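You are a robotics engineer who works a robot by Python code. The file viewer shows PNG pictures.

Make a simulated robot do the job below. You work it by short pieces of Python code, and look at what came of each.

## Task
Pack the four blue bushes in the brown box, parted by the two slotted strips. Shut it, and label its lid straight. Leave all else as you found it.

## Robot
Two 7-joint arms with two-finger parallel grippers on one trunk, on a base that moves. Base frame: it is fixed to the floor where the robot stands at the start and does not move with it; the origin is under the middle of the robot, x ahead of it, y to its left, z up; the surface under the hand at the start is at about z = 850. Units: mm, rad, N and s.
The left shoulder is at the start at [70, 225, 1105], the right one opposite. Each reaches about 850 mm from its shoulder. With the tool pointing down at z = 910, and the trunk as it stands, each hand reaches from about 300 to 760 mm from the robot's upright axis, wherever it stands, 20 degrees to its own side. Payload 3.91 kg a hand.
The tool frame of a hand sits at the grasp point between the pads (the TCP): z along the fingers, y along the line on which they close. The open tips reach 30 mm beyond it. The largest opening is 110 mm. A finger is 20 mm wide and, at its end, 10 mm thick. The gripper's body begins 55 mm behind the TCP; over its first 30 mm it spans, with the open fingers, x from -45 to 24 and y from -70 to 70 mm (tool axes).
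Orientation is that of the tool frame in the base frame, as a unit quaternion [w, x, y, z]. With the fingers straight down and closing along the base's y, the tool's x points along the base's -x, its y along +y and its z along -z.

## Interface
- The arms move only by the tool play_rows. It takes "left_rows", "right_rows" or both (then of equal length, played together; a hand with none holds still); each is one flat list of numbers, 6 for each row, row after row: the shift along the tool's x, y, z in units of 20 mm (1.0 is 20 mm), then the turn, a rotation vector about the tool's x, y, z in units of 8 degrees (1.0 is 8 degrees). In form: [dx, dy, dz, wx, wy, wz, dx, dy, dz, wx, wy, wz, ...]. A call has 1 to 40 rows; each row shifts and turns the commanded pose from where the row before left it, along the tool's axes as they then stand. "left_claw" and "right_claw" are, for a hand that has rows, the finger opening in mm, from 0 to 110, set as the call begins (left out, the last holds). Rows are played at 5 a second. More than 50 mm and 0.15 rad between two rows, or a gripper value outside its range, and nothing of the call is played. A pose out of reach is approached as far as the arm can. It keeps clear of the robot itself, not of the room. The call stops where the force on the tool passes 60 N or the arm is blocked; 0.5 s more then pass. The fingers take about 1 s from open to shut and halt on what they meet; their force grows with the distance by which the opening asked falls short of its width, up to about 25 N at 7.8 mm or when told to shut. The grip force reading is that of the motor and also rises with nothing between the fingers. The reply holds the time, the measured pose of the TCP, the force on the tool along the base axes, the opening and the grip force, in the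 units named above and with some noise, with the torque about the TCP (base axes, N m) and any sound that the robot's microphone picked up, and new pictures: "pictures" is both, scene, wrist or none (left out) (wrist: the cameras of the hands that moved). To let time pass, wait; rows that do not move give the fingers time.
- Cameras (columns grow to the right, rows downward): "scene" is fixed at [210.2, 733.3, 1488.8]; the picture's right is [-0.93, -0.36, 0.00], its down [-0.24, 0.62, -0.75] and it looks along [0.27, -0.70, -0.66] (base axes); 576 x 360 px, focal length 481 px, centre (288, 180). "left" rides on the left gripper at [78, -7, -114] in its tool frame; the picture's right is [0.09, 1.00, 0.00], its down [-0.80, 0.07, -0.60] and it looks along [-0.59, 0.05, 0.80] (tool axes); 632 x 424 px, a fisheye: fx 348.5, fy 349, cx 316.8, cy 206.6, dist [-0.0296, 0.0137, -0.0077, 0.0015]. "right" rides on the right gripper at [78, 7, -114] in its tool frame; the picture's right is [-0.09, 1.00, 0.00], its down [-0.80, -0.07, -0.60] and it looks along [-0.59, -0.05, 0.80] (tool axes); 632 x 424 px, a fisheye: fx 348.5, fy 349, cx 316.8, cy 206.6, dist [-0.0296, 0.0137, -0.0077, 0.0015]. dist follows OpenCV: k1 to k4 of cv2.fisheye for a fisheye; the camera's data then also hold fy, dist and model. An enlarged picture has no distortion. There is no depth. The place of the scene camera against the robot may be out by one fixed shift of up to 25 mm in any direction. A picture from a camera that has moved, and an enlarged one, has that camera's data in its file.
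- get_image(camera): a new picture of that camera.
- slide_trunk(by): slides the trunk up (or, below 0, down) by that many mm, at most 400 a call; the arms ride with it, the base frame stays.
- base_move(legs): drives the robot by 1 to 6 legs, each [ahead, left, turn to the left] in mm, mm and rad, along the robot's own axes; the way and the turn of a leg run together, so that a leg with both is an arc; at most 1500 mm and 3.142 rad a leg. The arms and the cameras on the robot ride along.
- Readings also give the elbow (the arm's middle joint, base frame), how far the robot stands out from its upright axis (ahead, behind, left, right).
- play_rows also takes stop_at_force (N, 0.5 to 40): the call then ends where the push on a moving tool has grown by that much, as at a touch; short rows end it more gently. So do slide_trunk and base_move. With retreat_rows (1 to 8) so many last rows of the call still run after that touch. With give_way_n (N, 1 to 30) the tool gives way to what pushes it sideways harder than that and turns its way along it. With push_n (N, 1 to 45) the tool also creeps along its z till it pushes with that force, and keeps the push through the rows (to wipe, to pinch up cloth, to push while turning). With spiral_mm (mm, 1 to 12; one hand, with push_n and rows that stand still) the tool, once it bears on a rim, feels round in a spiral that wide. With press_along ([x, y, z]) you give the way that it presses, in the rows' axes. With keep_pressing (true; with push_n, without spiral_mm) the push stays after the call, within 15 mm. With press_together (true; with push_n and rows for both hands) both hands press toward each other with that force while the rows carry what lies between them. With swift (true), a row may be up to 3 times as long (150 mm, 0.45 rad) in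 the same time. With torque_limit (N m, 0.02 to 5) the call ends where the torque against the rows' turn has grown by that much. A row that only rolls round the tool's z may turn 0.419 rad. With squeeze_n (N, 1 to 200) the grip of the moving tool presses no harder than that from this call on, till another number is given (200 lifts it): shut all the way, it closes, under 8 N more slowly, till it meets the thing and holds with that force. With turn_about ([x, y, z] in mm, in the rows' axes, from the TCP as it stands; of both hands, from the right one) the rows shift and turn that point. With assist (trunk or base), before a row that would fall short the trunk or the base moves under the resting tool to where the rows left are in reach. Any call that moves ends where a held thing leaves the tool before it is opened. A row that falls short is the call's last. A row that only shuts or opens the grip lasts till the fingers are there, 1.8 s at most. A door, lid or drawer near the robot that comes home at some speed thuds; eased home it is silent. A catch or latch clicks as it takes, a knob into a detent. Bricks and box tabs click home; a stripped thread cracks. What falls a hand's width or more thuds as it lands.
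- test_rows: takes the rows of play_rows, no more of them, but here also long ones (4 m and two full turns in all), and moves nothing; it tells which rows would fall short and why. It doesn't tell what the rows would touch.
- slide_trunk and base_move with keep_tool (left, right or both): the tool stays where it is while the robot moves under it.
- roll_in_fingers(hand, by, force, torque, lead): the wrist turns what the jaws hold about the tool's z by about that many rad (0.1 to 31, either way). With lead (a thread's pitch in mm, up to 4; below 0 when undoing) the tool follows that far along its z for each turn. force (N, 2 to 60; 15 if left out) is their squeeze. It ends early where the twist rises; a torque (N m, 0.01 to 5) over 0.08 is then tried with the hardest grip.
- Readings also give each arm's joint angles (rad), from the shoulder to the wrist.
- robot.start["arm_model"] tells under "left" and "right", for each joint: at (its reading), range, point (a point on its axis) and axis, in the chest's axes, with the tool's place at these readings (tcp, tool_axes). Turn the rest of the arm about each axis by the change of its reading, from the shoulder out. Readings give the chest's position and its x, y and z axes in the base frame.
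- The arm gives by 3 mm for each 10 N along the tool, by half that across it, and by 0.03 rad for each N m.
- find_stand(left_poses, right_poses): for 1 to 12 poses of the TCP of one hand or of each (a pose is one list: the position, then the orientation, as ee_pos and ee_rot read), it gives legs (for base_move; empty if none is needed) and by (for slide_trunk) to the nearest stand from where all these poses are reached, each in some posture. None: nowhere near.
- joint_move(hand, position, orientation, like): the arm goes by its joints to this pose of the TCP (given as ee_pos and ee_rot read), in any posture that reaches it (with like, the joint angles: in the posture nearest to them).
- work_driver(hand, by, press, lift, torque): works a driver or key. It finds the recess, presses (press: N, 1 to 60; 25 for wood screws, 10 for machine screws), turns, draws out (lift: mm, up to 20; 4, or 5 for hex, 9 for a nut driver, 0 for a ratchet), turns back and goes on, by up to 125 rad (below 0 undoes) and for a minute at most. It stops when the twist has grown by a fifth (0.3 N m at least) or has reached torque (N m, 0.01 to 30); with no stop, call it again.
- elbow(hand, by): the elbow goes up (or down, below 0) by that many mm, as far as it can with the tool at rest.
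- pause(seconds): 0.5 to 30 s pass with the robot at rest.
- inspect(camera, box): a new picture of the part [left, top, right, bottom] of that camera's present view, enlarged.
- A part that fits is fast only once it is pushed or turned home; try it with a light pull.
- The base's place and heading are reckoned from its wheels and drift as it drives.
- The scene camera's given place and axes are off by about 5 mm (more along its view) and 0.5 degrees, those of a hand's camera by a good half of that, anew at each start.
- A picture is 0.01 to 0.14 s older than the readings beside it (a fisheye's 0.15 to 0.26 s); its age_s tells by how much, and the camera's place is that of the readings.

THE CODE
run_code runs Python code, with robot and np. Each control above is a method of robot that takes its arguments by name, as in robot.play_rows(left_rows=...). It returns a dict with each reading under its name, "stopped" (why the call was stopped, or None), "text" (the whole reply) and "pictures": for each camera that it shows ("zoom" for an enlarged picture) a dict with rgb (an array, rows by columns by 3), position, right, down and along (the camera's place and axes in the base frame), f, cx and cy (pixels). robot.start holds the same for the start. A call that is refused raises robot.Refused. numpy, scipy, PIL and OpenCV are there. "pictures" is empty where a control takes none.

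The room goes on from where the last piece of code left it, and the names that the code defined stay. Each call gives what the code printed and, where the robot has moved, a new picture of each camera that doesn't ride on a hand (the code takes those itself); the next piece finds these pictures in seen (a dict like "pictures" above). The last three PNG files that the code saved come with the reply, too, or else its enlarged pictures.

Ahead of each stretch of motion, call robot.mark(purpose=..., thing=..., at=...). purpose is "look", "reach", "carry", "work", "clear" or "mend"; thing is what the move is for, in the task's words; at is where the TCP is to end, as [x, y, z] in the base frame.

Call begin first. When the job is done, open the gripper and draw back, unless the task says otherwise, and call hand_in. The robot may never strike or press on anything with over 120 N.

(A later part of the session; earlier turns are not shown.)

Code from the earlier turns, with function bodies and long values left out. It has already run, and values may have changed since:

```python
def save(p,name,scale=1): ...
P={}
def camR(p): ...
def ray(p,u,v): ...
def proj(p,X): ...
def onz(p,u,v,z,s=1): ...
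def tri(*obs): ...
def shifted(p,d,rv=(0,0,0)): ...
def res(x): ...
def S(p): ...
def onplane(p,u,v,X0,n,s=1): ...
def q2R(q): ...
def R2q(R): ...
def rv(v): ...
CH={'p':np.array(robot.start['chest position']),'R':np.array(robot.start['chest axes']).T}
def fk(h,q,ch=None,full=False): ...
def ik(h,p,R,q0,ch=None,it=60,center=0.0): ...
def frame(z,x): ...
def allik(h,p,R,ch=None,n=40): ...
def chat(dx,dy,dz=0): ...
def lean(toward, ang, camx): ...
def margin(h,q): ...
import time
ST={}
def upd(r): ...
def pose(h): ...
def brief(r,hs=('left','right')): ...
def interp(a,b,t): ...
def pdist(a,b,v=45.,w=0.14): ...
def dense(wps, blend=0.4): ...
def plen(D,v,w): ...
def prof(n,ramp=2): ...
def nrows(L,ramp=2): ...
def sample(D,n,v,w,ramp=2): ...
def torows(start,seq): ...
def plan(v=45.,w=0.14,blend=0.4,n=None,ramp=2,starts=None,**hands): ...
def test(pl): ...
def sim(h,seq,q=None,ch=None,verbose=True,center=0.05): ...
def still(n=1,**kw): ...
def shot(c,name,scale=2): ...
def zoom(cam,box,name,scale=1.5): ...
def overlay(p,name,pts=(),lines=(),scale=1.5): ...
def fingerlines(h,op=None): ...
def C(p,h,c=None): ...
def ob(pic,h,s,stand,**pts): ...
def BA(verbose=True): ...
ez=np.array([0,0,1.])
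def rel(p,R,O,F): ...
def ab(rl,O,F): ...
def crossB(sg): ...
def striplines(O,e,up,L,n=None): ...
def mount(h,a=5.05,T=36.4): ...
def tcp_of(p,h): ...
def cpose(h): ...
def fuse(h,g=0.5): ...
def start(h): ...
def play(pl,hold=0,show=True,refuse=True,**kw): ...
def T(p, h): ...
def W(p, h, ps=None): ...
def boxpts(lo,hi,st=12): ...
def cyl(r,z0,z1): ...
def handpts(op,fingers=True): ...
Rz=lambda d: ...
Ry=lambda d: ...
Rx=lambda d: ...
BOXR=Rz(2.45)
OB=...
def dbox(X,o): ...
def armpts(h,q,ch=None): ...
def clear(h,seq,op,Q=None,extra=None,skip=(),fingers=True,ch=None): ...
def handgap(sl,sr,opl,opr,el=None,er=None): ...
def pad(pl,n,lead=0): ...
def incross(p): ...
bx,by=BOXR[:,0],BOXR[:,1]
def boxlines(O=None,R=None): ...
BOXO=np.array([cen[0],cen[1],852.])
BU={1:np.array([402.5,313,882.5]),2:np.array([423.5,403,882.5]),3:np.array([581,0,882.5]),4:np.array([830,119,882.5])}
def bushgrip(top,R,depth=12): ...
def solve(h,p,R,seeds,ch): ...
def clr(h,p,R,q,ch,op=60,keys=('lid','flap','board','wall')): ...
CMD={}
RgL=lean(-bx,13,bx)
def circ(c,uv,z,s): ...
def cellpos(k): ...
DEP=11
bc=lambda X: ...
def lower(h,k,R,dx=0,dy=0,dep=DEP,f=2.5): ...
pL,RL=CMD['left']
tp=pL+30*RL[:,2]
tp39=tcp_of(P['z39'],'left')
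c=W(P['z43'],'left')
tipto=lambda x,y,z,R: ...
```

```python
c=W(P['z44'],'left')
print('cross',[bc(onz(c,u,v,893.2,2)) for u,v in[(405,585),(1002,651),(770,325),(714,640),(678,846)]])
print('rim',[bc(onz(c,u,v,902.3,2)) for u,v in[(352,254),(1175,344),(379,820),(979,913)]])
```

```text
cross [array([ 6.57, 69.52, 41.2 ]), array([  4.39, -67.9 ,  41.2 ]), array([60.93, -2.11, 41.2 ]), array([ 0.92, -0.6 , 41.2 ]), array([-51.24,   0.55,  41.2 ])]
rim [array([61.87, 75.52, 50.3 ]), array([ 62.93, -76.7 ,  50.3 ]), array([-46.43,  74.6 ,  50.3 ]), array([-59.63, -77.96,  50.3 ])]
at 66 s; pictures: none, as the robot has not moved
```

```python
robot.mark(purpose='carry',thing='blue bush 2 into its cell',at=list(tipto(-23.5,36,21,RgL)[0]))
a=plan(left=[tipto(-23.5,36.0,47.5,RgL),tipto(-23.5,36.0,26,RgL)],v=5,ramp=1,blend=0.15); b=plan(left=[tipto(-23.5,36.0,17.5,RgL)],v=2.2,ramp=0,starts={'left':tipto(-23.5,36.0,26,RgL)})
r=play({'left':(a['left'][0],a['left'][1]+b['left'][1])},stop_at_force=2.5)
p,R_=CMD['left']; print('tip in box',bc(p+30*R_[:,2]))
zoom('left',[170,60,470,300],'z45',1.5)
```

```text
t 69.4 stopped stopped in row 12 (left hand): the force on the tool changed by as much as was asked; the commanded pose now lies on the row's line, as far along as the tool got
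  left [420.6 -55.  900.9] z [ 0.22  0.01 -0.97] x [0.97 0.04 0.22] F [-0.1, -0.1, 0.2] T [-0.01, 0.03, -0.01] open 43.1 25.6 
     q [ 1.62  0.43 -2.04  1.94 -1.12 -0.34 -0.06] elb [352.0, 205.1, 1285.6]
  >> left joints allow a turn about the tool's z of: [3.142, -3.142] | stopped in row 12 (left hand): the force on the tool changed by as much as was asked; the commanded pose now lies on the row's line, as far along as the tool got
  err left [-0.8  -1.25  2.17] [-0.16 -1.06  2.62] [-0.05  0.13 -0.03]
tip in box [-24.11  34.85  19.87]
at 69 s; pictures: scene, z45.png
```

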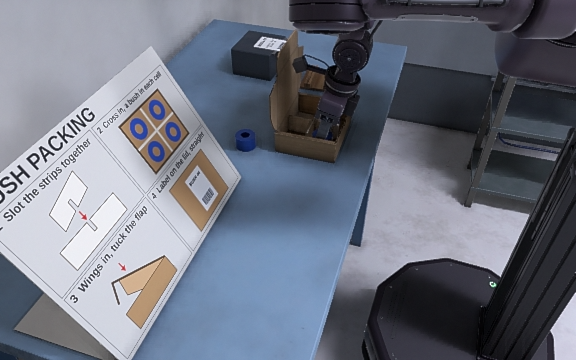

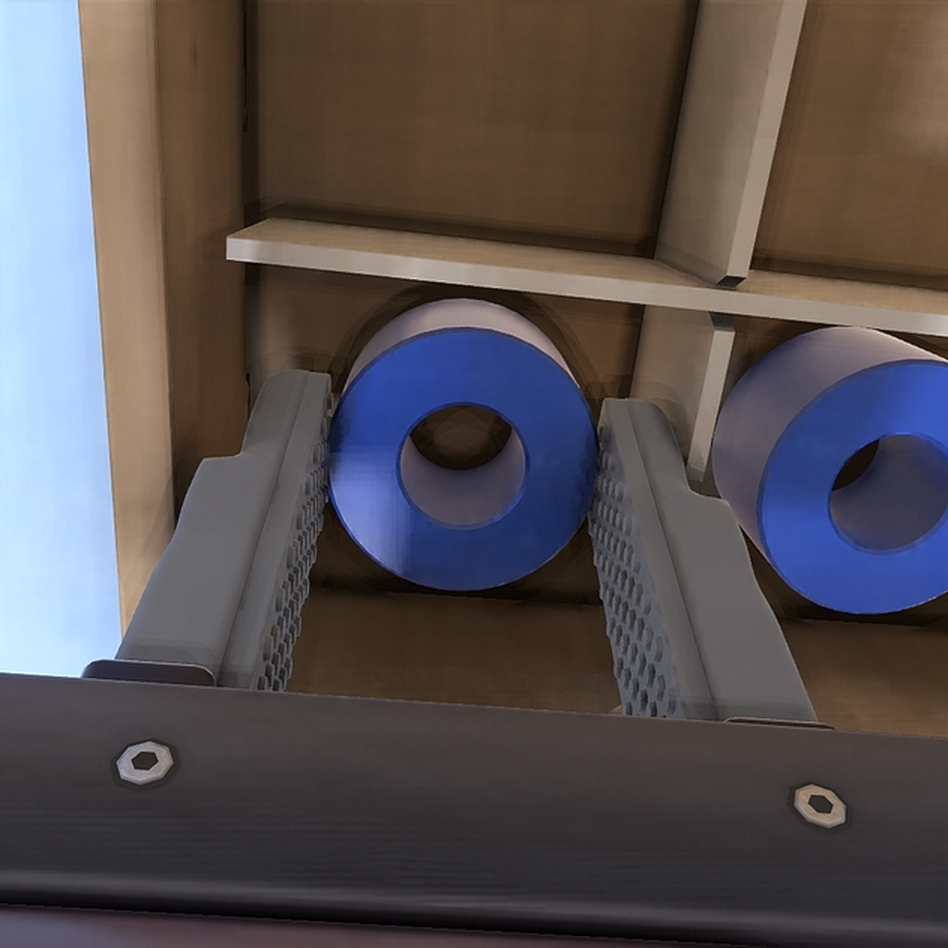

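```python
robot.mark(purpose='clear',thing='blue bush 2',at=list(CMD['left'][0]+ez*40))
r=still(2,left_claw=46.5)
zoom('left',[170,60,470,300],'z46',1.5)
```

```text
t 70.6 stopped None
  left [420.7 -54.6 900.8] z [ 0.22  0.01 -0.97] x [0.97 0.04 0.22] F [0.2, -0.1, 0.1] T [0.02, 0.03, -0.01] open 46.8 0.0 
     q [ 1.62  0.43 -2.04  1.94 -1.12 -0.34 -0.06] elb [352.0, 205.1, 1285.6]
  >> left joints allow a turn about the tool's z of: [3.142, -3.142]
at 71 s; pictures: scene, z46.png
```

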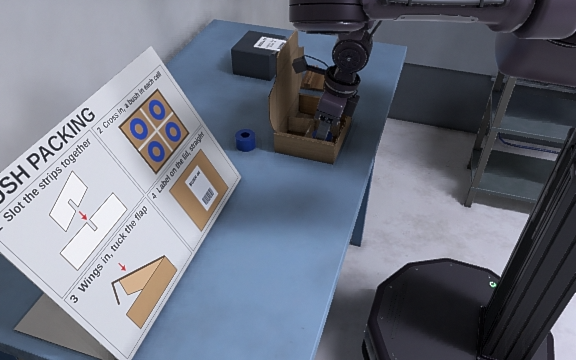

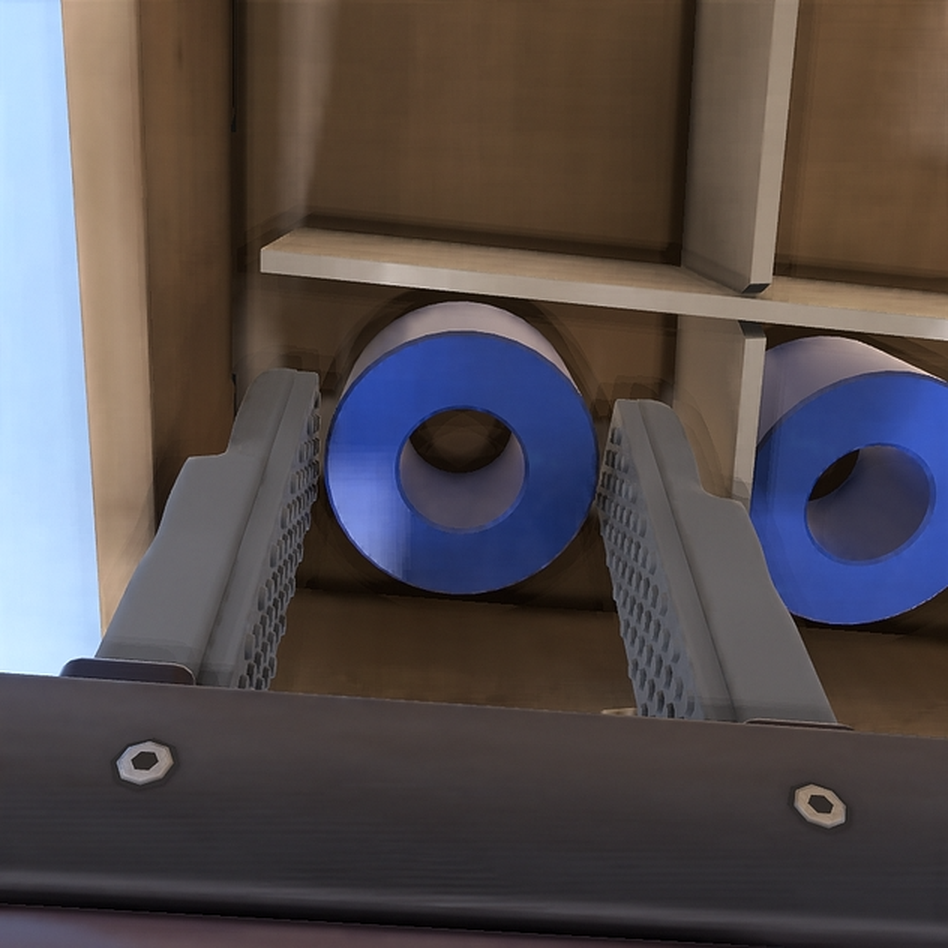

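```python
pL,RL=CMD['left']
r=play(plan(left=[(pL+ez*45,RL)],v=10,ramp=1),hold=1)
zoom('left',[100,0,550,280],'z47',2); X47=W(P['z47'],'left')
t0=time.time()
def azl(az,lam):
    t=np.array([np.cos(np.radians(az)),np.sin(np.radians(az)),0]); return lean(t,lam,t)
def simclr(h,wps,st,q,ch,op=56,extra=None):
    seq=plan(**{h:wps},starts={h:st},blend=0.6,v=70,w=0.25)[h][1]
    Q,em,mg=sim(h,seq,q=q,ch=ch,verbose=False,center=0.1)
    cl=min(min(dbox(armpts(h,qq,ch),OB[k]).min()-55 for k in('lid','flap','board')) for qq in Q)
    return Q[-1],round(float(em)),round(float(mg),2),round(float(cl)),seq[-1]
for b,dz in[((150,20),0),((190,20),0),((150,80),0),((190,-30),0),((150,20),-60),((190,20),80)]:
    ch=chat(b[0],b[1]+130,dz); st=(CMD['right'][0]+np.array([b[0],b[1]+130,dz]),CMD['right'][1]); q=ST['right_joint angles']; out=[]
    R3=azl(300,20); p3=bushgrip(BU[3],R3,9); R4=azl(235,27); p4=bushgrip(BU[4],R4,9)
    Rp3=lean(-bx,20,-bx); pp3=bushgrip(cellpos('RL'),Rp3,9); Rp4=lean(-bx,27,-bx); pp4=bushgrip(cellpos('RR'),Rp4,9)
    for nm,wps in[('b3',[(p3+ez*120,R3),(p3,R3)]),('RL',[(np.array([620,-290,990.]),azl(280,20)),(np.array([440,-270,990.]),azl(200,20)),(pp3+ez*70,Rp3),(pp3,Rp3)]),
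                  ('b4',[(pp3+ez*70,Rp3),(np.array([440,-270,1000.]),azl(200,22)),(np.array([650,-250,1020.]),R4),(p4+ez*50,R4),(p4,R4)]),
                  ('RR',[(p4+ez*60,R4),(np.array([650,-250,1020.]),R4),(np.array([440,-270,1000.]),azl(200,27)),(pp4+ez*70,Rp4),(pp4,Rp4)])]:
        q,em,mg,cl,st=simclr('right',wps,st,q,ch); out.append((nm,em,mg,cl,np.round(q,1).tolist()))
    print(b,dz); [print('    ',o) for o in out]
print(time.time()-t0)
```

```text
t 72.3 stopped None
  left [420.8 -54.5 946.1] z [ 0.22  0.01 -0.97] x [0.97 0.04 0.22] F [0.8, 0.0, 0.1] T [0.01, 0.02, -0.02] open 46.8 0.1 
     q [ 1.71  0.46 -1.97  2.01 -1.21 -0.26 -0.01] elb [349.8, 210.4, 1307.5]
  >> left joints allow a turn about the tool's z of: [3.316, -2.967]
  err left [-0.12  0.4  -0.02] [-1.24 -0.12  1.79] [-0.02 -0.03  0.01]
(150, 20) 0
     ('b3', 111, 0.0, 20, [-1.2, 2.6, 0.7, 2.0, -0.5, 0.3, 0.8])
     ('RL', 89, 0.0, 24, [1.0, 0.6, -1.6, 2.2, -1.5, -0.9, 3.0])
     ('b4', 273, 0.0, 35, [-1.2, 2.6, 0.9, 1.8, -0.5, 0.1, 1.9])
     ('RR', 272, 0.0, 50, [1.0, 0.9, -1.6, 2.4, -1.3, -1.1, 2.8])
(190, 20) 0
     ('b3', 95, 0.0, 27, [-1.2, 2.6, 0.7, 2.1, -0.5, 0.2, 0.9])
     ('RL', 76, 0.0, 16, [0.9, 0.7, -1.5, 2.3, -1.5, -1.0, 3.0])
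     ('b4', 251, 0.0, 26, [-1.2, 2.6, 0.9, 1.8, -0.5, 0.0, 1.9])
     ('RR', 251, 0.0, 40, [0.9, 0.9, -1.6, 2.4, -1.5, -1.2, 3.0])
(150, 80) 0
     ('b3', 64, 0.0, 23, [-1.2, 2.6, 0.6, 1.9, -0.5, 0.3, 0.8])
     ('RL', 43, 0.0, 30, [1.1, 0.8, -1.6, 2.3, -1.4, -0.9, 3.0])
     ('b4', 227, 0.0, 49, [-1.2, 2.6, 0.8, 1.7, -0.5, 0.1, 1.8])
     ('RR', 226, 0.0, 72, [-0.1, 1.2, -0.6, 2.4, -0.9, -1.0, 1.9])
(190, -30) 0
     ('b3', 139, 0.0, 28, [-1.2, 2.6, 0.8, 2.1, -0.5, 0.2, 0.9])
     ('RL', 115, 0.0, 3, [0.9, 0.5, -1.5, 2.2, -1.5, -1.0, 3.0])
     ('b4', 102, 0.0, 14, [1.2, -0.2, -1.4, 0.5, -0.9, -0.2, 1.1])
     ('RR', 75, 0.0, 30, [0.8, 0.7, -1.6, 2.3, -1.5, -1.2, 3.0])
(150, 20) -60
     ('b3', 72, 0.0, 19, [-1.2, 2.6, 0.9, 1.9, -0.7, 0.4, 0.9])
     ('RL', 83, 0.0, 20, [1.2, 0.7, -1.5, 2.3, -1.5, -0.7, 3.0])
     ('b4', 247, 0.0, 24, [-1.2, 2.6, 1.0, 1.8, -0.5, 0.1, 1.9])
     ('RR', 247, 0.0, 49, [1.2, 0.9, -1.6, 2.5, -1.5, -0.9, 3.0])
(190, 20) 80
     ('b3', 157, 0.0, 50, [-1.2, 2.6, 0.5, 2.1, -0.4, 0.2, 0.8])
     ('RL', 136, 0.0, 31, [0.2, 0.7, -1.1, 2.1, -0.8, -1.4, 2.0])
     ('b4', 2, 0.0, 41, [1.0, -0.2, -1.1, 0.4, -0.8, -0.3, 0.7])
     ('RR', 17, 0.0, 46, [0.9, 1.0, -2.0, 2.2, 0.0, -1.2, 1.8])
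11.36714220046997
at 72 s; pictures: scene, z47.png
```

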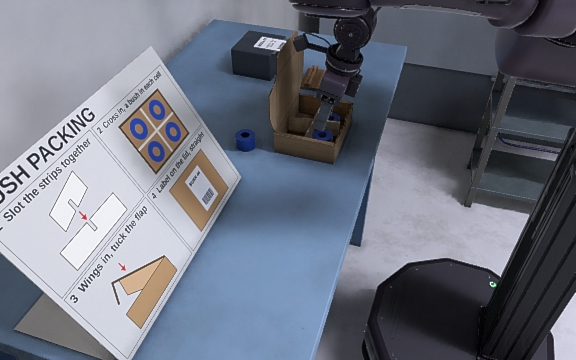

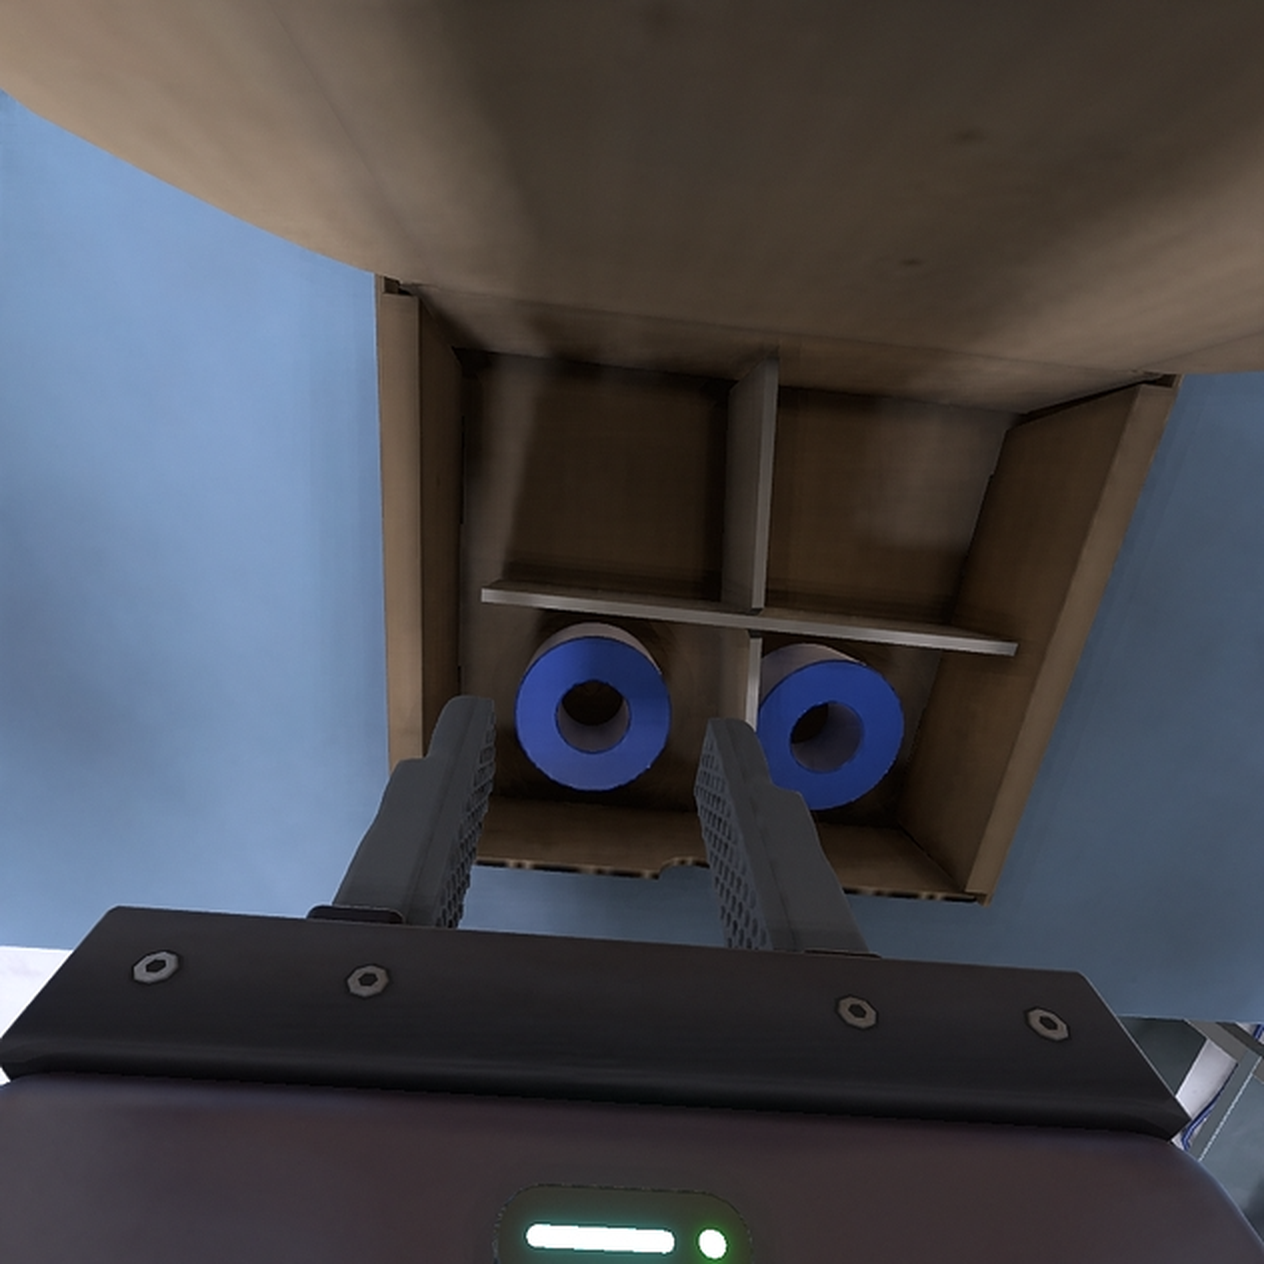

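```python
t0=time.time()
def azf(az,lam):
    t=np.array([np.cos(np.radians(az)),np.sin(np.radians(az)),0]); return lean(t,lam,-t)
LAM=31; D2=7.5
seedN=[np.array([1.3,0.3,-1.6,1.3,-.9,-.2,-1.0]),np.array([1.3,0.3,-1.6,1.3,-.9,.3,-2.0])]
Rp=lean(-bx,LAM,bx); pp3=bushgrip(cellpos('RL'),Rp,D2); pp4=bushgrip(cellpos('RR'),Rp,D2)
def simclr(h,wps,st,q,ch,op=56,extra=None):
    seq=plan(**{h:wps},starts={h:st},blend=0.5,v=60,w=0.2)[h][1]
    Q,em,mg=sim(h,seq,q=q,ch=ch,verbose=False,center=0.1)
    cl=min(min(dbox(armpts(h,qq,ch),OB[k]).min()-55 for k in('lid','flap','board')) for qq in Q)
    return Q[-1],round(float(em)),round(float(mg),2),round(float(cl)),seq[-1]
for b,dz in[((130,20),0),((170,20),0),((110,100),0),((170,-30),0),((130,60),80),((170,20),80)]:
    ch=chat(b[0],b[1]+130,dz); out=[]
    R3=azf(290,LAM); p3=bushgrip(BU[3],R3,D2); R4=azf(230,LAM); p4=bushgrip(BU[4],R4,D2)
    q=solve('right',p3+ez*60,R3,seedN,ch); st=(p3+ez*60,R3)
    if q is None: print(b,dz,'no'); continue
    top=1150
    for nm,wps in[('b3',[(p3,R3)]),('RL',[(np.r_[p3[:2],top],R3),(np.r_[pp3[:2]-[15,0],top],Rp),(pp3,Rp)]),
                  ('b4',[(np.r_[pp3[:2]-[15,0],top],Rp),(np.array([600,-40,top]),R4),(p4+ez*60,R4),(p4,R4)]),
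                  ('RR',[(p4+ez*60,R4),(np.array([600,-40,top]),R4),(np.r_[pp4[:2]-[15,0],top],Rp),(pp4,Rp)])]:
        q,em,mg,cl,st=simclr('right',wps,st,q,ch); out.append((nm,em,mg,cl,np.round(q,1).tolist()))
    print(b,dz); [print('    ',o) for o in out]
print(time.time()-t0)
```

```text
(130, 20) 0
     ('b3', 0, 0.57, 42, [1.5, 0.6, -1.9, 1.6, -0.8, 0.3, -2.4])
     ('RL', 17, 0.0, 43, [1.7, 0.1, -2.3, 2.2, -1.2, -0.8, 0.5])
     ('b4', 11, 0.0, 36, [1.3, -0.2, -1.9, 0.4, -0.7, 0.3, -1.6])
     ('RR', 53, 0.0, 36, [1.4, 0.8, -2.1, 2.3, -1.0, -1.0, -0.2])
(170, 20) 0
     ('b3', 0, 0.55, 43, [1.4, 0.6, -1.9, 1.7, -0.9, 0.2, -2.4])
     ('RL', 51, 0.0, 43, [1.7, -0.1, -2.3, 2.3, -1.3, -0.8, 0.8])
     ('b4', 44, 0.0, 37, [1.4, -0.0, -1.8, 0.8, -0.7, 0.0, -1.6])
     ('RR', 95, 0.0, 37, [1.5, 0.6, -2.2, 2.4, -1.2, -1.1, 0.2])
(110, 100) 0
     ('b3', 0, 0.41, 40, [1.5, 0.7, -2.0, 1.5, -0.9, 0.4, -2.6])
     ('RL', 43, 0.0, 43, [1.3, 0.9, -2.0, 2.3, -1.0, -1.0, -0.4])
     ('b4', 41, 0.0, 35, [1.4, -0.0, -1.8, 0.5, -0.7, 0.3, -1.8])
     ('RR', 50, 0.0, 35, [0.4, 1.3, -1.0, 2.4, -0.6, -0.9, -1.2])
(170, -30) 0
     ('b3', 0, 0.58, 43, [1.4, 0.5, -1.9, 1.7, -0.8, 0.2, -2.3])
     ('RL', 5, 0.0, 43, [1.7, -0.3, -2.3, 2.2, -1.3, -0.6, 0.9])
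     ('b4', 0, 0.0, 37, [1.4, -0.2, -1.9, 0.6, -0.7, 0.1, -1.6])
     ('RR', 57, 0.0, 37, [1.7, 0.0, -2.3, 2.3, -1.3, -0.9, 0.7])
(130, 60) 80
     ('b3', 0, 0.41, 42, [1.3, 0.6, -2.0, 1.4, -0.7, 0.4, -2.6])
     ('RL', 33, 0.0, 43, [1.4, 0.5, -2.3, 2.1, -0.7, -1.1, -0.3])
     ('b4', 17, 0.0, 30, [1.2, -0.3, -2.6, 0.2, -0.2, 0.6, -1.1])
     ('RR', 43, 0.0, 31, [0.8, 1.1, -1.8, 2.2, -0.0, -1.0, -1.5])
(170, 20) 80
     ('b3', 0, 0.48, 43, [1.3, 0.6, -1.9, 1.5, -0.7, 0.2, -2.5])
     ('RL', 42, 0.0, 43, [1.4, 0.1, -2.4, 2.1, -1.2, -1.0, 0.4])
     ('b4', 28, 0.0, 37, [1.2, -0.2, -1.8, 0.4, -0.6, 0.1, -1.8])
     ('RR', 69, 0.0, 37, [1.5, 0.5, -2.6, 2.2, -0.5, -1.1, -0.3])
8.08865737915039
at 72 s; pictures: none, as the robot has not moved
```

```python
c=X47
print('cross',[bc(onz(c,u,v,893.2,2)) for u,v in[(482,595),(1016,649),(772,360),(755,638)]])
print('rim',[bc(onz(c,u,v,902.3,2)) for u,v in[(418,297),(1145,385),(421,750),(965,890)]])
DB=np.array([170,160,0.]); R4=azf(230,LAM); p4=bushgrip(BU[4],R4,D2)
sh=lambda w: (w[0]-DB,w[1])
pl=plan(right=[sh((np.array([770,10,1130.]),R4)),sh((p4+ez*60,R4)),sh((p4,R4))]); test(pl); Q,_,_=sim('right',pl['right'][1],center=0.1)
q4=solve('right',p4+ez*60-DB,R4,seedN,CH); print(q4)
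qh=ik('right',np.array([770,10,1130.])-DB,R4,q4,center=0.1)[0]; print(qh)
q0=np.array(ST['right_joint angles'])
for t in np.linspace(0,1,9):
    p,R,pts,_=fk('right',q0+(qh-q0)*t,full=True); print(np.round(p),np.round(R[:,2],1),np.round(pts[3]))
```

```text
cross [array([ 4.72, 66.02, 41.2 ]), array([  3.66, -71.31,  41.2 ]), array([59.47,  3.62, 41.2 ]), array([ 0.46, -3.41, 41.2 ])]
rim [array([61.38, 78.92, 50.3 ]), array([ 60.54, -74.92,  50.3 ]), array([-33.55,  79.5 ,  50.3 ]), array([-61.88, -73.44,  50.3 ])]
TEST n= 16 right hand would fall short: row 9, 10, 11, 12, 13, 14, 15, 16 (row 9: joint 1, 2 at its end (1 is at the shoulder); short by 7.0 mm and 0.017 rad; another posture of the arm reaches the last pose; with assist the robot looks for a place from which the rows are in reach)
sim right maxerr 250.7 min margin 0.00 [-1.15  2.57  1.18  1.65 -0.76  0.23 -1.26] end [-1.15  2.57  0.69  1.81 -0.15  0.01 -1.24]
[ 1.38  0.09 -1.56  0.94 -0.91 -0.11 -1.68]
[ 1.79  0.5  -1.64  1.51 -1.08  0.1  -1.36]
[ 446. -401. 1244.] [-0.   1.  -0.1] [ 119. -646. 1335.]
[ 485. -441. 1238.] [0.2 1.  0. ] [  93. -654. 1294.]
[ 526. -452. 1215.] [0.4 0.9 0.1] [  94. -653. 1247.]
[ 567. -421. 1186.] [0.5 0.9 0.1] [ 120. -642. 1206.]
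[ 600. -350. 1163.] [0.5 0.9 0.1] [ 167. -623. 1183.]
[ 613. -259. 1149.] [ 0.4  0.9 -0.1] [ 224. -596. 1185.]
[ 607. -179. 1138.] [ 0.3  0.9 -0.4] [ 279. -563. 1215.]
[ 596. -138. 1126.] [ 0.2  0.7 -0.6] [ 320. -524. 1268.]
[ 600. -150. 1130.] [ 0.3  0.4 -0.9] [ 338. -481. 1339.]
at 72 s; pictures: scene
```

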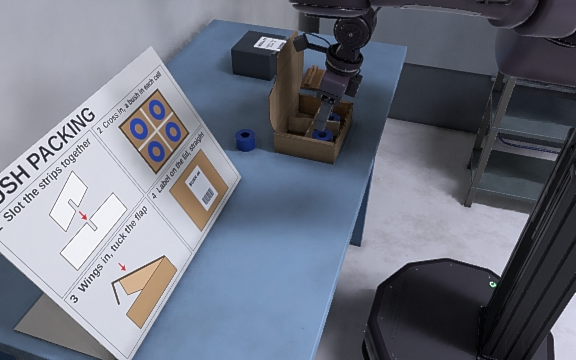

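```python
parkL=(np.array([320,110,1030.]),RgL)
pl=plan(left=[parkL]); sim('left',pl['left'][1]); rt=test(pl)
if 'every row' in rt['text']:
    robot.mark(purpose='clear',thing='brown box',at=list(parkL[0]))
    r=play(pl)
    tgt=np.array([770,10,1165.])-DB
    qh=ik('right',tgt,R4,qh,center=0.1)[0]
    robot.mark(purpose='reach',thing='blue bush 4, far behind the lid',at=list(p4))
    r=upd(robot.joint_move(hand='right',position=[float(x) for x in tgt],orientation=R2q(R4),like=[float(x) for x in qh])); brief(r); CMD.pop('right'); fuse('right')
    shot('right','r5')
    pl=plan(right=[sh((p4+ez*60,R4)),sh((p4,R4))]); test(pl); Q,_,_=sim('right',pl['right'][1],center=0.1)
```

```text
sim left maxerr 22.6 min margin 0.00 [ 1.75  1.21 -1.75  2.51 -1.47 -0.18 -0.23] end [ 1.79  1.27 -1.77  2.51 -1.47 -0.15 -0.29]
TEST n= 7 left hand would fall short: row 6, 7 (row 6: joint 4, 5 at its end (1 is at the shoulder); short by 17.0 mm and 0.0 rad; the last pose is in reach with the trunk moved by 50.0 mm; with assist the robot looks for a place from which the rows are in reach)
at 72 s; pictures: scene
```

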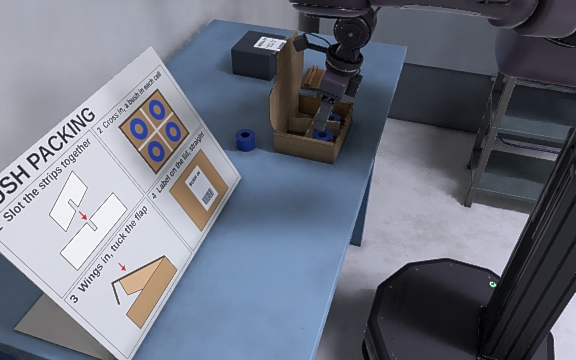

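```python
parkL=(np.array([340,130,965.]),lean(-bx,0,bx))
pl=plan(left=[parkL]); Q,_,_=sim('left',pl['left'][1]); clear('left',pl['left'][1],47,Q); rt=test(pl)
clear('left',[(parkL[0]+DB*t,parkL[1]) for t in np.linspace(0,1,6)],47)
if 'every row' in rt['text']:
    robot.mark(purpose='clear',thing='brown box',at=list(parkL[0]))
    r=play(pl)
    tgt=np.array([770,10,1165.])-DB
    qh=ik('right',tgt,R4,qh,center=0.1)[0]
    robot.mark(purpose='reach',thing='blue bush 4, far behind the lid',at=list(p4))
    r=upd(robot.joint_move(hand='right',position=[float(x) for x in tgt],orientation=R2q(R4),like=[float(x) for x in qh])); brief(r); CMD.pop('right'); fuse('right')
    shot('right','r5')
    pl=plan(right=[sh((p4+ez*60,R4)),sh((p4,R4))]); test(pl); Q,_,_=sim('right',pl['right'][1],center=0.1)
```

```text
sim left maxerr 0.0 min margin 0.14 [ 1.8   1.2  -2.03  2.28 -1.33 -0.1  -0.47] end [ 1.8   1.2  -2.03  2.28 -1.33 -0.1  -0.47]
clear left {'lid': (48.0, 0), 'flap': (17.0, 0), 'box': (13.0, 0), 'table': (64.0, 0)}
TEST n= 7 every row is in reach
clear left {'board': (42.0, 5)}
t 74.2 stopped None
  left [339.3 132.2 967.1] z [ 0.01  0.   -1.  ] x [1.   0.04 0.01] F [-0.3, 0.0, 0.6] T [0.0, 0.01, 0.02] open 46.8 0.2 
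     q [ 1.84  1.2  -2.08  2.29 -1.31 -0.1  -0.48] elb [194.6, 371.9, 1303.8]
  >> left joints allow a turn about the tool's z of: [2.443, -3.491]
  err left [-0.7  2.2  2.1] [1.1  1.83 1.51] [ 0.12 -0.34 -0.27]
t 80.0 stopped None
  left [340.  132.4 965.3] z [ 0.  0. -1.] x [1.   0.04 0.  ] F [-0.2, 0.1, -0.3] T [-0.01, -0.02, 0.02] open 46.8 0.0 
     q [ 1.87  1.2  -2.11  2.3  -1.31 -0.1  -0.47] elb [194.9, 369.0, 1307.1]
  right [ 598.9 -151.3 1164.8] z [ 0.33  0.39 -0.86] x [0.56 0.66 0.51] F [0.6, 0.4, 0.6] T [0.0, 0.01, -0.03] open 24.0 0.2 
     q [ 1.91  0.49 -1.7   1.52 -1.08  0.19 -1.31] elb [327.7, -479.0, 1370.7]
TEST n= 9 every row is in reach
sim right maxerr 0.0 min margin 0.41 [ 1.89  0.47 -1.71  1.49 -1.06  0.18 -1.32] end [ 1.35  0.04 -1.75  0.85 -0.74 -0.01 -1.64]
at 80 s; pictures: scene, r5.png
```

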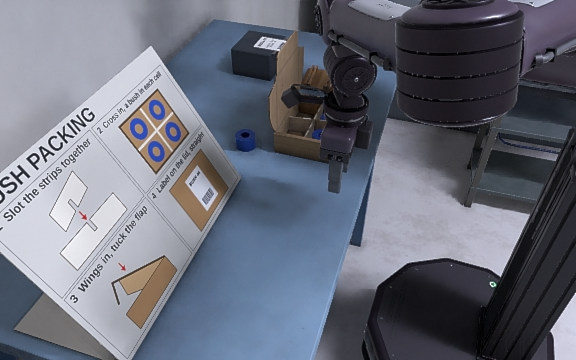

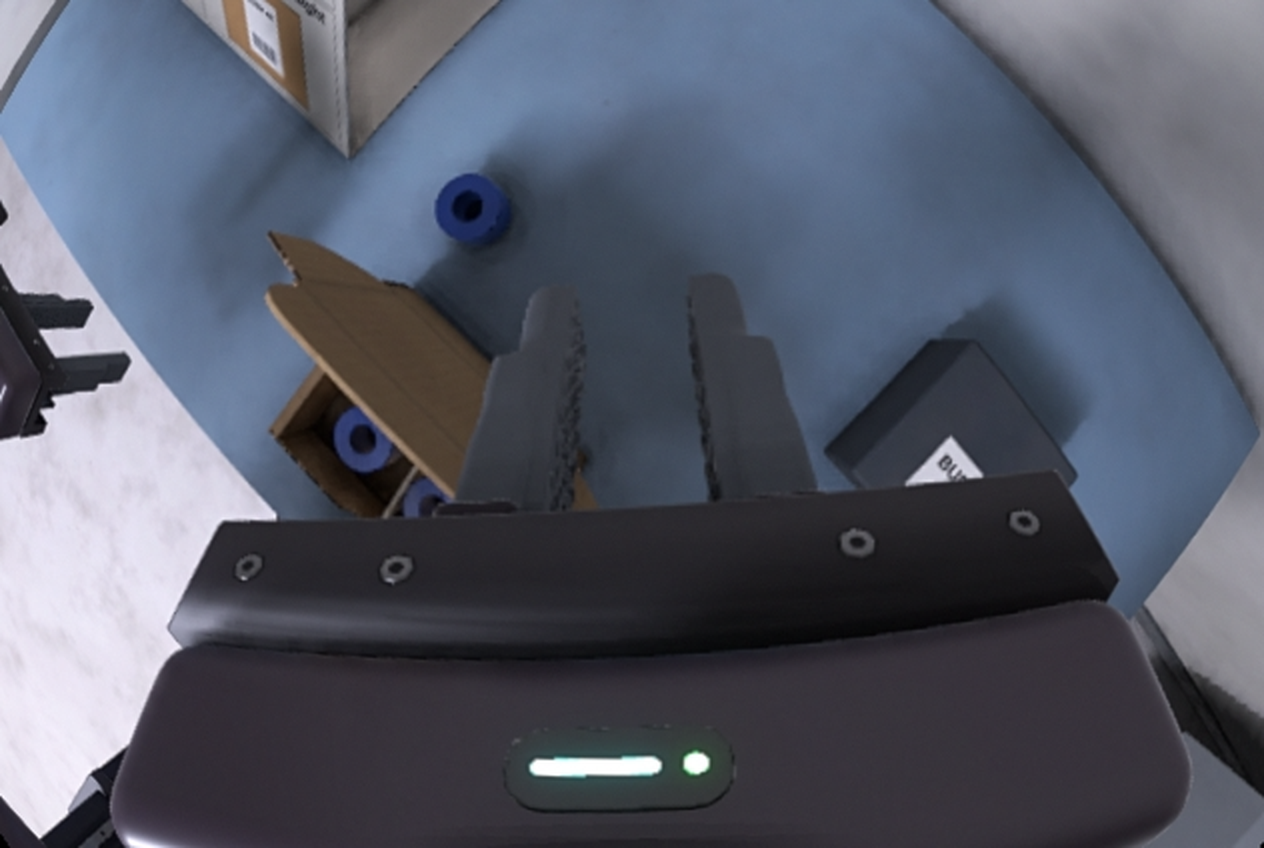

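```python
c=W(P['r5'],'right'); print('bush3',onz(c,467,205,880.3,2),'board corner',onz(c,350,156,852,2),'wing tip',onz(c,270,233,1008,2))
ch=chat(*DB); seq=[(p+DB,R) for p,R in pl['right'][1]]; Q,_,_=sim('right',seq,ch=ch,center=0.1); clear('right',seq,60,Q,ch=ch)
robot.mark(purpose='reach',thing='blue bush 4, far behind the lid',at=list(p4))
r=upd(robot.base_move(legs=[[170,160,0]])); brief(r); print(r['robot x, y, heading']); CMD={}; fuse('left'); fuse('right')
shot('right','r6')
```

```text
bush3 [581.73   0.29 880.3 ] board corner [545.56 105.02 852.  ] wing tip [ 513.54   24.6  1008.  ]
sim right maxerr 0.0 min margin 0.41 [ 1.89  0.47 -1.71  1.49 -1.06  0.18 -1.32] end [ 1.35  0.04 -1.75  0.85 -0.74 -0.01 -1.64]
clear right {'flap': (76.0, 8), 'table': (18.0, 8), 'board': (36.0, 4), 'wall': (65.0, 6)}
t 82.4 stopped None
  left [511.6 295.  965.2] z [ 0.  0. -1.] x [1.   0.04 0.  ] F [0.4, -0.2, -0.5] T [0.0, 0.05, -0.01] open 46.8 0.1 
     q [ 1.87  1.2  -2.11  2.3  -1.31 -0.1  -0.47] elb [365.1, 533.2, 1305.0]
  right [ 771.6   13.2 1164.7] z [ 0.33  0.39 -0.86] x [0.55 0.66 0.51] F [-0.5, 0.3, -0.1] T [0.01, 0.02, 0.02] open 24.0 0.2 
     q [ 1.91  0.5  -1.7   1.52 -1.08  0.18 -1.31] elb [500.6, -320.1, 1370.2]
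[171.3, 33.4, 0.001]
at 82 s; pictures: scene, r6.png
```

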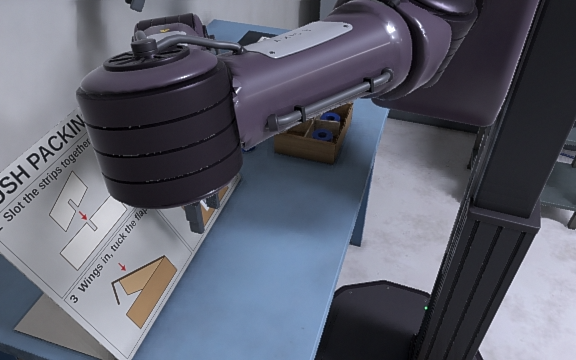

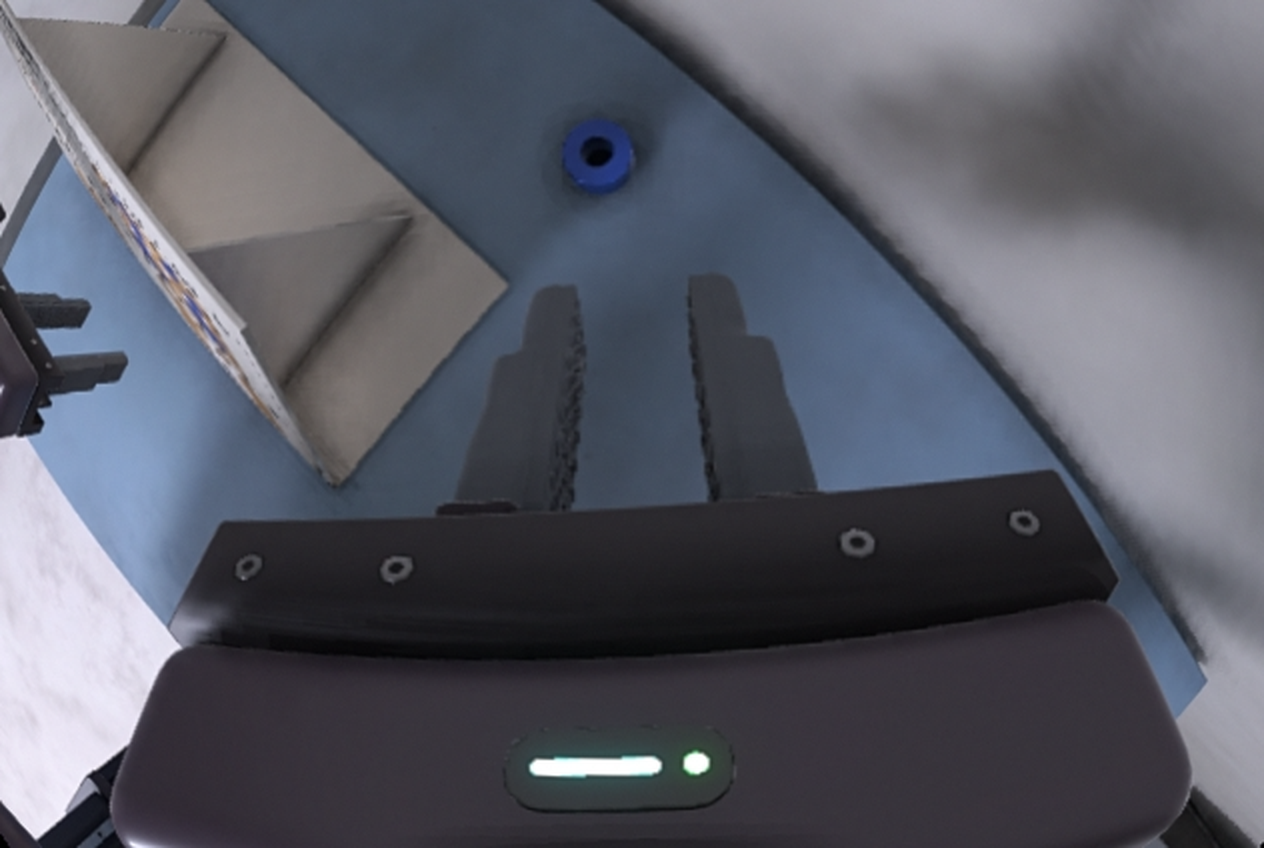

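```python
c=W(P['r6'],'right'); BU[4]=onz(c,597,151,880.3,2); print(BU[4],'board top corner',onz(c,245,328,1117,2),'board foot corner',onz(c,338,487,852,2),'wall',onz(c,800,160,852,2))
p4=bushgrip(BU[4],R4,D2)
pl=plan(right=[(p4+ez*75-R4[:,2]*10,R4),(p4+ez*32,R4)]); Q,_,_=sim('right',pl['right'][1],center=0.1); clear('right',pl['right'][1],62,Q); rt=test(pl)
if 'every row' in rt['text']:
    r=play(pl,hold=2,right_claw=60); zoom('right',[206,60,426,280],'z48',1.5)
```

```text
[835.69 129.92 880.3 ] board top corner [ 694.65  110.76 1117.  ] board foot corner [543.53 106.33 852.  ] wall [932.85  40.02 852.  ]
sim right maxerr 0.0 min margin 0.41 [ 1.89  0.47 -1.71  1.5  -1.06  0.18 -1.32] end [ 1.41  0.04 -1.76  0.88 -0.78  0.01 -1.58]
clear right {'table': (48.0, 7), 'board': (32.0, 4), 'wall': (58.0, 7)}
TEST n= 8 every row is in reach
t 84.9 stopped None
  right [826.6 118.  929. ] z [ 0.33  0.4  -0.86] x [0.55 0.66 0.52] F [0.6, 0.7, -1.2] T [0.01, 0.02, 0.03] open 59.8 0.0 
     q [ 1.47  0.03 -1.89  0.91 -0.71  0.07 -1.48] elb [539.6, -179.5, 1242.6]
  >> right joints allow a turn about the tool's z of: [5.236, -2.094]
  err right [ 0.84 -0.08 -1.52] [ 2.02 -0.82 -0.79] [-0.02  0.    0.1 ]
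at 85 s; pictures: scene, z48.png
```

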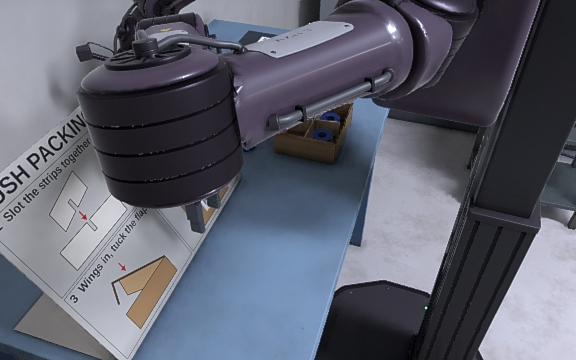

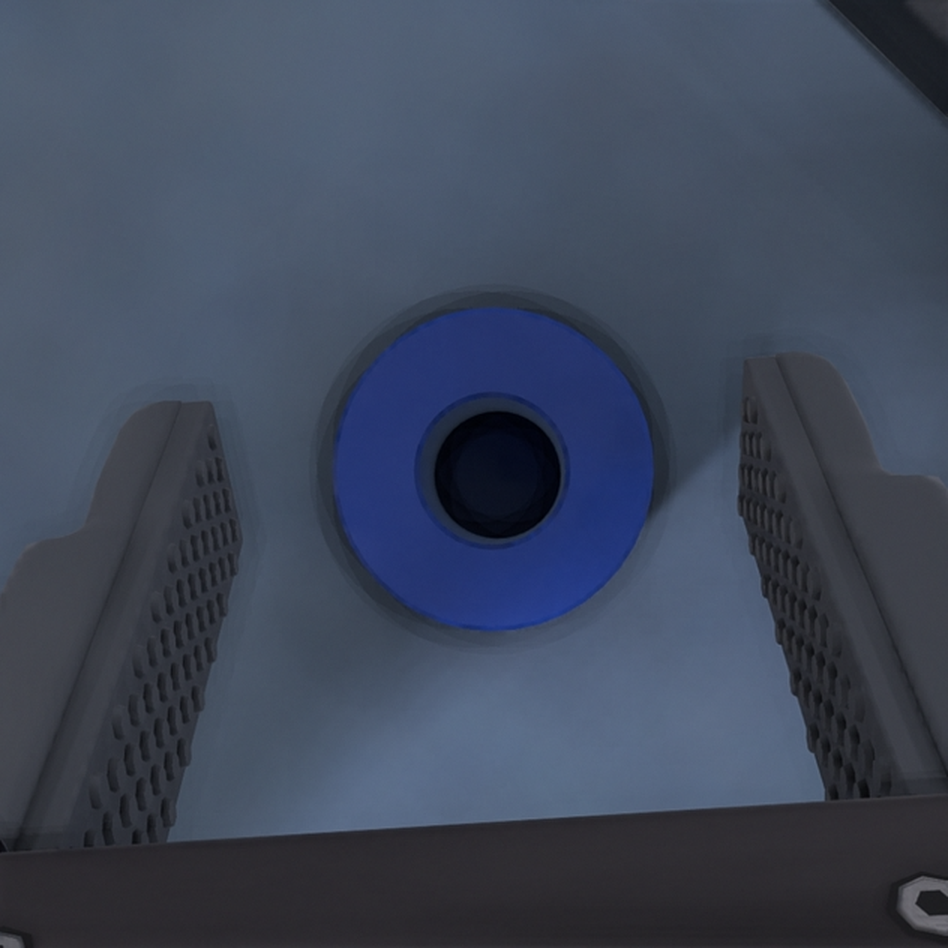

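```python
c=W(P['z48'],'right'); uv=[(332,470),(654,468),(493,306),(493,631)]
cc,dd=circ(c,uv,880.3,1.5); zt=c['position'][2]-(c['position'][2]-880.3)*43.65/dd; cc,_=circ(c,uv,zt,1.5); print(cc,dd,zt)
BU[4]=np.r_[cc,(zt+880.3)/2]; D2=8; p4=bushgrip(BU[4],R4,D2)
r=play(plan(right=[(p4,R4)],v=20))
r=still(2,right_claw=39)
zoom('right',[206,60,426,280],'z49',1)
liftw=[(p4+ez*70-R4[:,2]*10,R4),(np.array([765,0,1160.]),R4)]
plU=plan(right=liftw); Q,_,_=sim('right',plU['right'][1],center=0.1); ptsBu4=(cyl(22,-28.5,0)+BU[4]-p4)@R4; clear('right',plU['right'][1],44,Q,ptsBu4); qU=Q[-1]
pp3=bushgrip(cellpos('RR'),Rp,D2); pp4=bushgrip(cellpos('RL'),Rp,D2); BU[3]=np.array([581.7,0.3,880.3])
for b in[(30,-100),(60,-100),(40,-50),(80,-130)]:
    D=np.array([b[0]-171,b[1]-33,0.]); ch=chat(*D); out=[]; st=(liftw[-1][0]+D,R4); q=qU
    R3=azf(290,LAM); p3=bushgrip(BU[3],R3,D2); top=1150
    for nm,wps in[('RL',[(np.r_[pp4[:2]-[15,0],top],Rp),(pp4,Rp)]),
                  ('b3',[(np.r_[pp4[:2]-[15,0],top],Rp),(np.r_[p3[:2],top],R3),(p3,R3)]),
                  ('RR',[(np.r_[p3[:2],top],R3),(np.r_[pp3[:2]-[15,0],top],Rp),(pp3,Rp)])]:
        q,em,mg,cl,st=simclr('right',wps,st,q,ch); out.append((nm,em,mg,cl,np.round(q,1).tolist()))
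    print(b); [print('    ',o) for o in out]
```

```text
[835.28 128.1 ] 44.620195668321536 884.3893624567422
t 86.1 stopped None
  right [826.9 115.8 898.7] z [ 0.33  0.4  -0.86] x [0.55 0.66 0.52] F [0.1, -0.3, -0.1] T [0.02, -0.03, 0.0] open 59.8 0.0 
     q [ 1.41  0.   -1.92  0.85 -0.66  0.08 -1.5 ] elb [537.7, -177.7, 1225.6]
  >> right joints allow a turn about the tool's z of: [5.061, -2.094]
  err right [ 1.55 -0.46 -1.36] [ 0.36 -0.99 -0.16] [-0.02  0.    0.1 ]
t 87.3 stopped None
  right [826.8 116.2 899.1] z [ 0.33  0.39 -0.86] x [0.55 0.66 0.51] F [0.0, -0.3, -0.3] T [0.02, -0.04, 0.04] open 42.9 12.7 
     q [ 1.42  0.   -1.92  0.85 -0.66  0.08 -1.5 ] elb [536.5, -173.3, 1229.1]
  >> right joints allow a turn about the tool's z of: [5.061, -2.094]
sim right maxerr 0.0 min margin 0.33 [ 1.84  0.55 -1.6   1.55 -1.14  0.14 -1.36] end [ 1.84  0.55 -1.6   1.55 -1.14  0.14 -1.36]
clear right {'table': (16.0, 0), 'board': (34.0, 3), 'wall': (61.0, 0)}
(30, -100)
     ('RL', 0, 0.15, 86, [1.6, -0.0, -2.1, 1.7, -1.1, -0.6, 0.2])
     ('b3', 0, 0.15, 26, [1.5, -0.0, -2.1, 0.9, -0.7, 0.7, -2.3])
     ('RR', 0, 0.18, 37, [1.6, 0.2, -2.1, 1.9, -1.1, -0.7, 0.0])
(60, -100)
     ('RL', 0, 0.15, 86, [1.6, -0.1, -2.1, 1.8, -1.2, -0.6, 0.3])
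     ('b3', 0, 0.15, 33, [1.5, 0.1, -2.1, 1.1, -0.7, 0.6, -2.3])
     ('RR', 0, 0.18, 40, [1.6, 0.2, -2.2, 2.0, -1.1, -0.7, 0.2])
(40, -50)
     ('RL', 0, 0.14, 85, [1.6, 0.1, -2.1, 1.9, -1.1, -0.6, 0.1])
     ('b3', 0, 0.16, 31, [1.5, 0.2, -2.1, 1.1, -0.7, 0.6, -2.4])
     ('RR', 0, 0.16, 39, [1.6, 0.4, -2.1, 2.0, -1.0, -0.8, -0.1])
(80, -130)
     ('RL', 0, 0.15, 86, [1.6, -0.2, -2.1, 1.8, -1.2, -0.5, 0.4])
     ('b3', 0, 0.13, 34, [1.5, 0.0, -2.0, 1.1, -0.7, 0.5, -2.2])
     ('RR', 0, 0.18, 41, [1.7, -0.0, -2.2, 2.0, -1.1, -0.6, 0.4])
at 87 s; pictures: scene, z49.png
```

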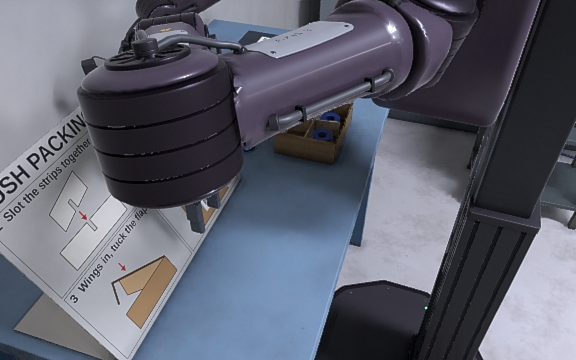

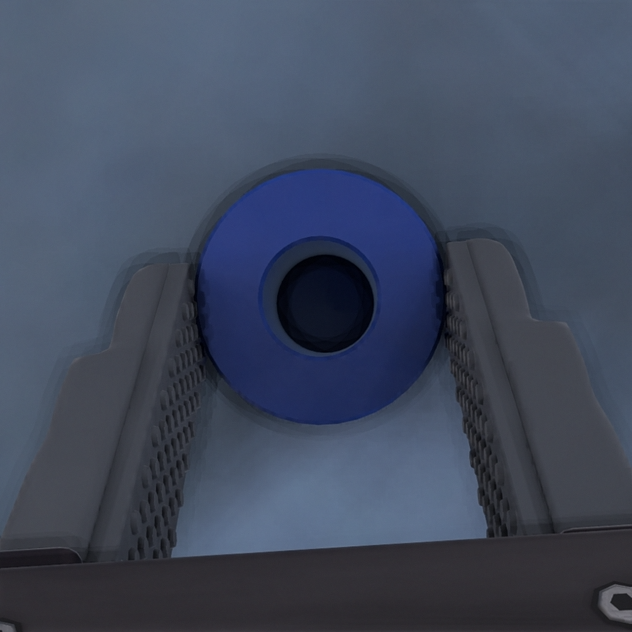

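```python
plU=plan(right=liftw); rt=test(plU)
if 'every row' in rt['text']:
    robot.mark(purpose='carry',thing='blue bush 4 into its cell',at=list(pp4))
    r=play(plU)
    if r['stopped'] is None and ST['right_opening']>40:
        r=upd(robot.base_move(legs=[[-131,-123,0]])); brief(r); print(r['robot x, y, heading']); CMD={}; fuse('left'); fuse('right')
        shot('right','r7',1.5)
        pl=plan(right=[(np.r_[pp4[:2]-[30,0],1150],Rp),(pp4+ez*54-bx*4,Rp)],blend=0.45); Q,_,_=sim('right',pl['right'][1],center=0.1); clear('right',pl['right'][1],44,Q,ptsBu4); rt=test(pl)
```

```text
TEST n= 9 every row is in reach
t 89.6 stopped None
  right [ 766.6   -1.9 1159.9] z [ 0.33  0.4  -0.85] x [0.55 0.66 0.52] F [-0.7, -0.4, -0.8] T [-0.01, 0.01, 0.01] open 42.9 12.1 
     q [ 1.91  0.55 -1.7   1.57 -1.07  0.18 -1.32] elb [493.4, -332.1, 1364.7]
  >> right joints allow a turn about the tool's z of: [4.538, -2.094]
  err right [ 1.6 -1.9 -0.1] [ 1.55 -2.51  0.1 ] [ 0.2  -0.14 -0.  ]
t 91.7 stopped None
  left [382.5 170.2 965. ] z [ 0.01  0.   -1.  ] x [1.   0.04 0.01] F [1.0, -0.1, -0.3] T [0.02, 0.0, 0.03] open 46.8 0.0 
     q [ 1.87  1.2  -2.1   2.3  -1.31 -0.09 -0.47] elb [234.4, 406.5, 1307.3]
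  right [ 637.4 -128.1 1159.4] z [ 0.33  0.4  -0.85] x [0.55 0.65 0.52] F [0.9, 0.3, -0.8] T [-0.01, -0.03, -0.01] open 42.9 12.3 
     q [ 1.91  0.55 -1.7   1.57 -1.07  0.18 -1.32] elb [365.0, -456.7, 1364.1]
[44.6, -92.8, 0.0]
sim right maxerr 0.0 min margin 0.17 [ 2.16  0.26 -1.75  2.05 -1.29 -0.05  0.02] end [ 1.84 -0.06 -2.09  1.9  -1.15 -0.43  0.33]
clear right {'lid': (10.0, 11), 'flap': (21.0, 6), 'box': (6.0, 11), 'table': (57.0, 11)}
TEST n= 12 every row is in reach
at 92 s; pictures: scene, r7.png
```

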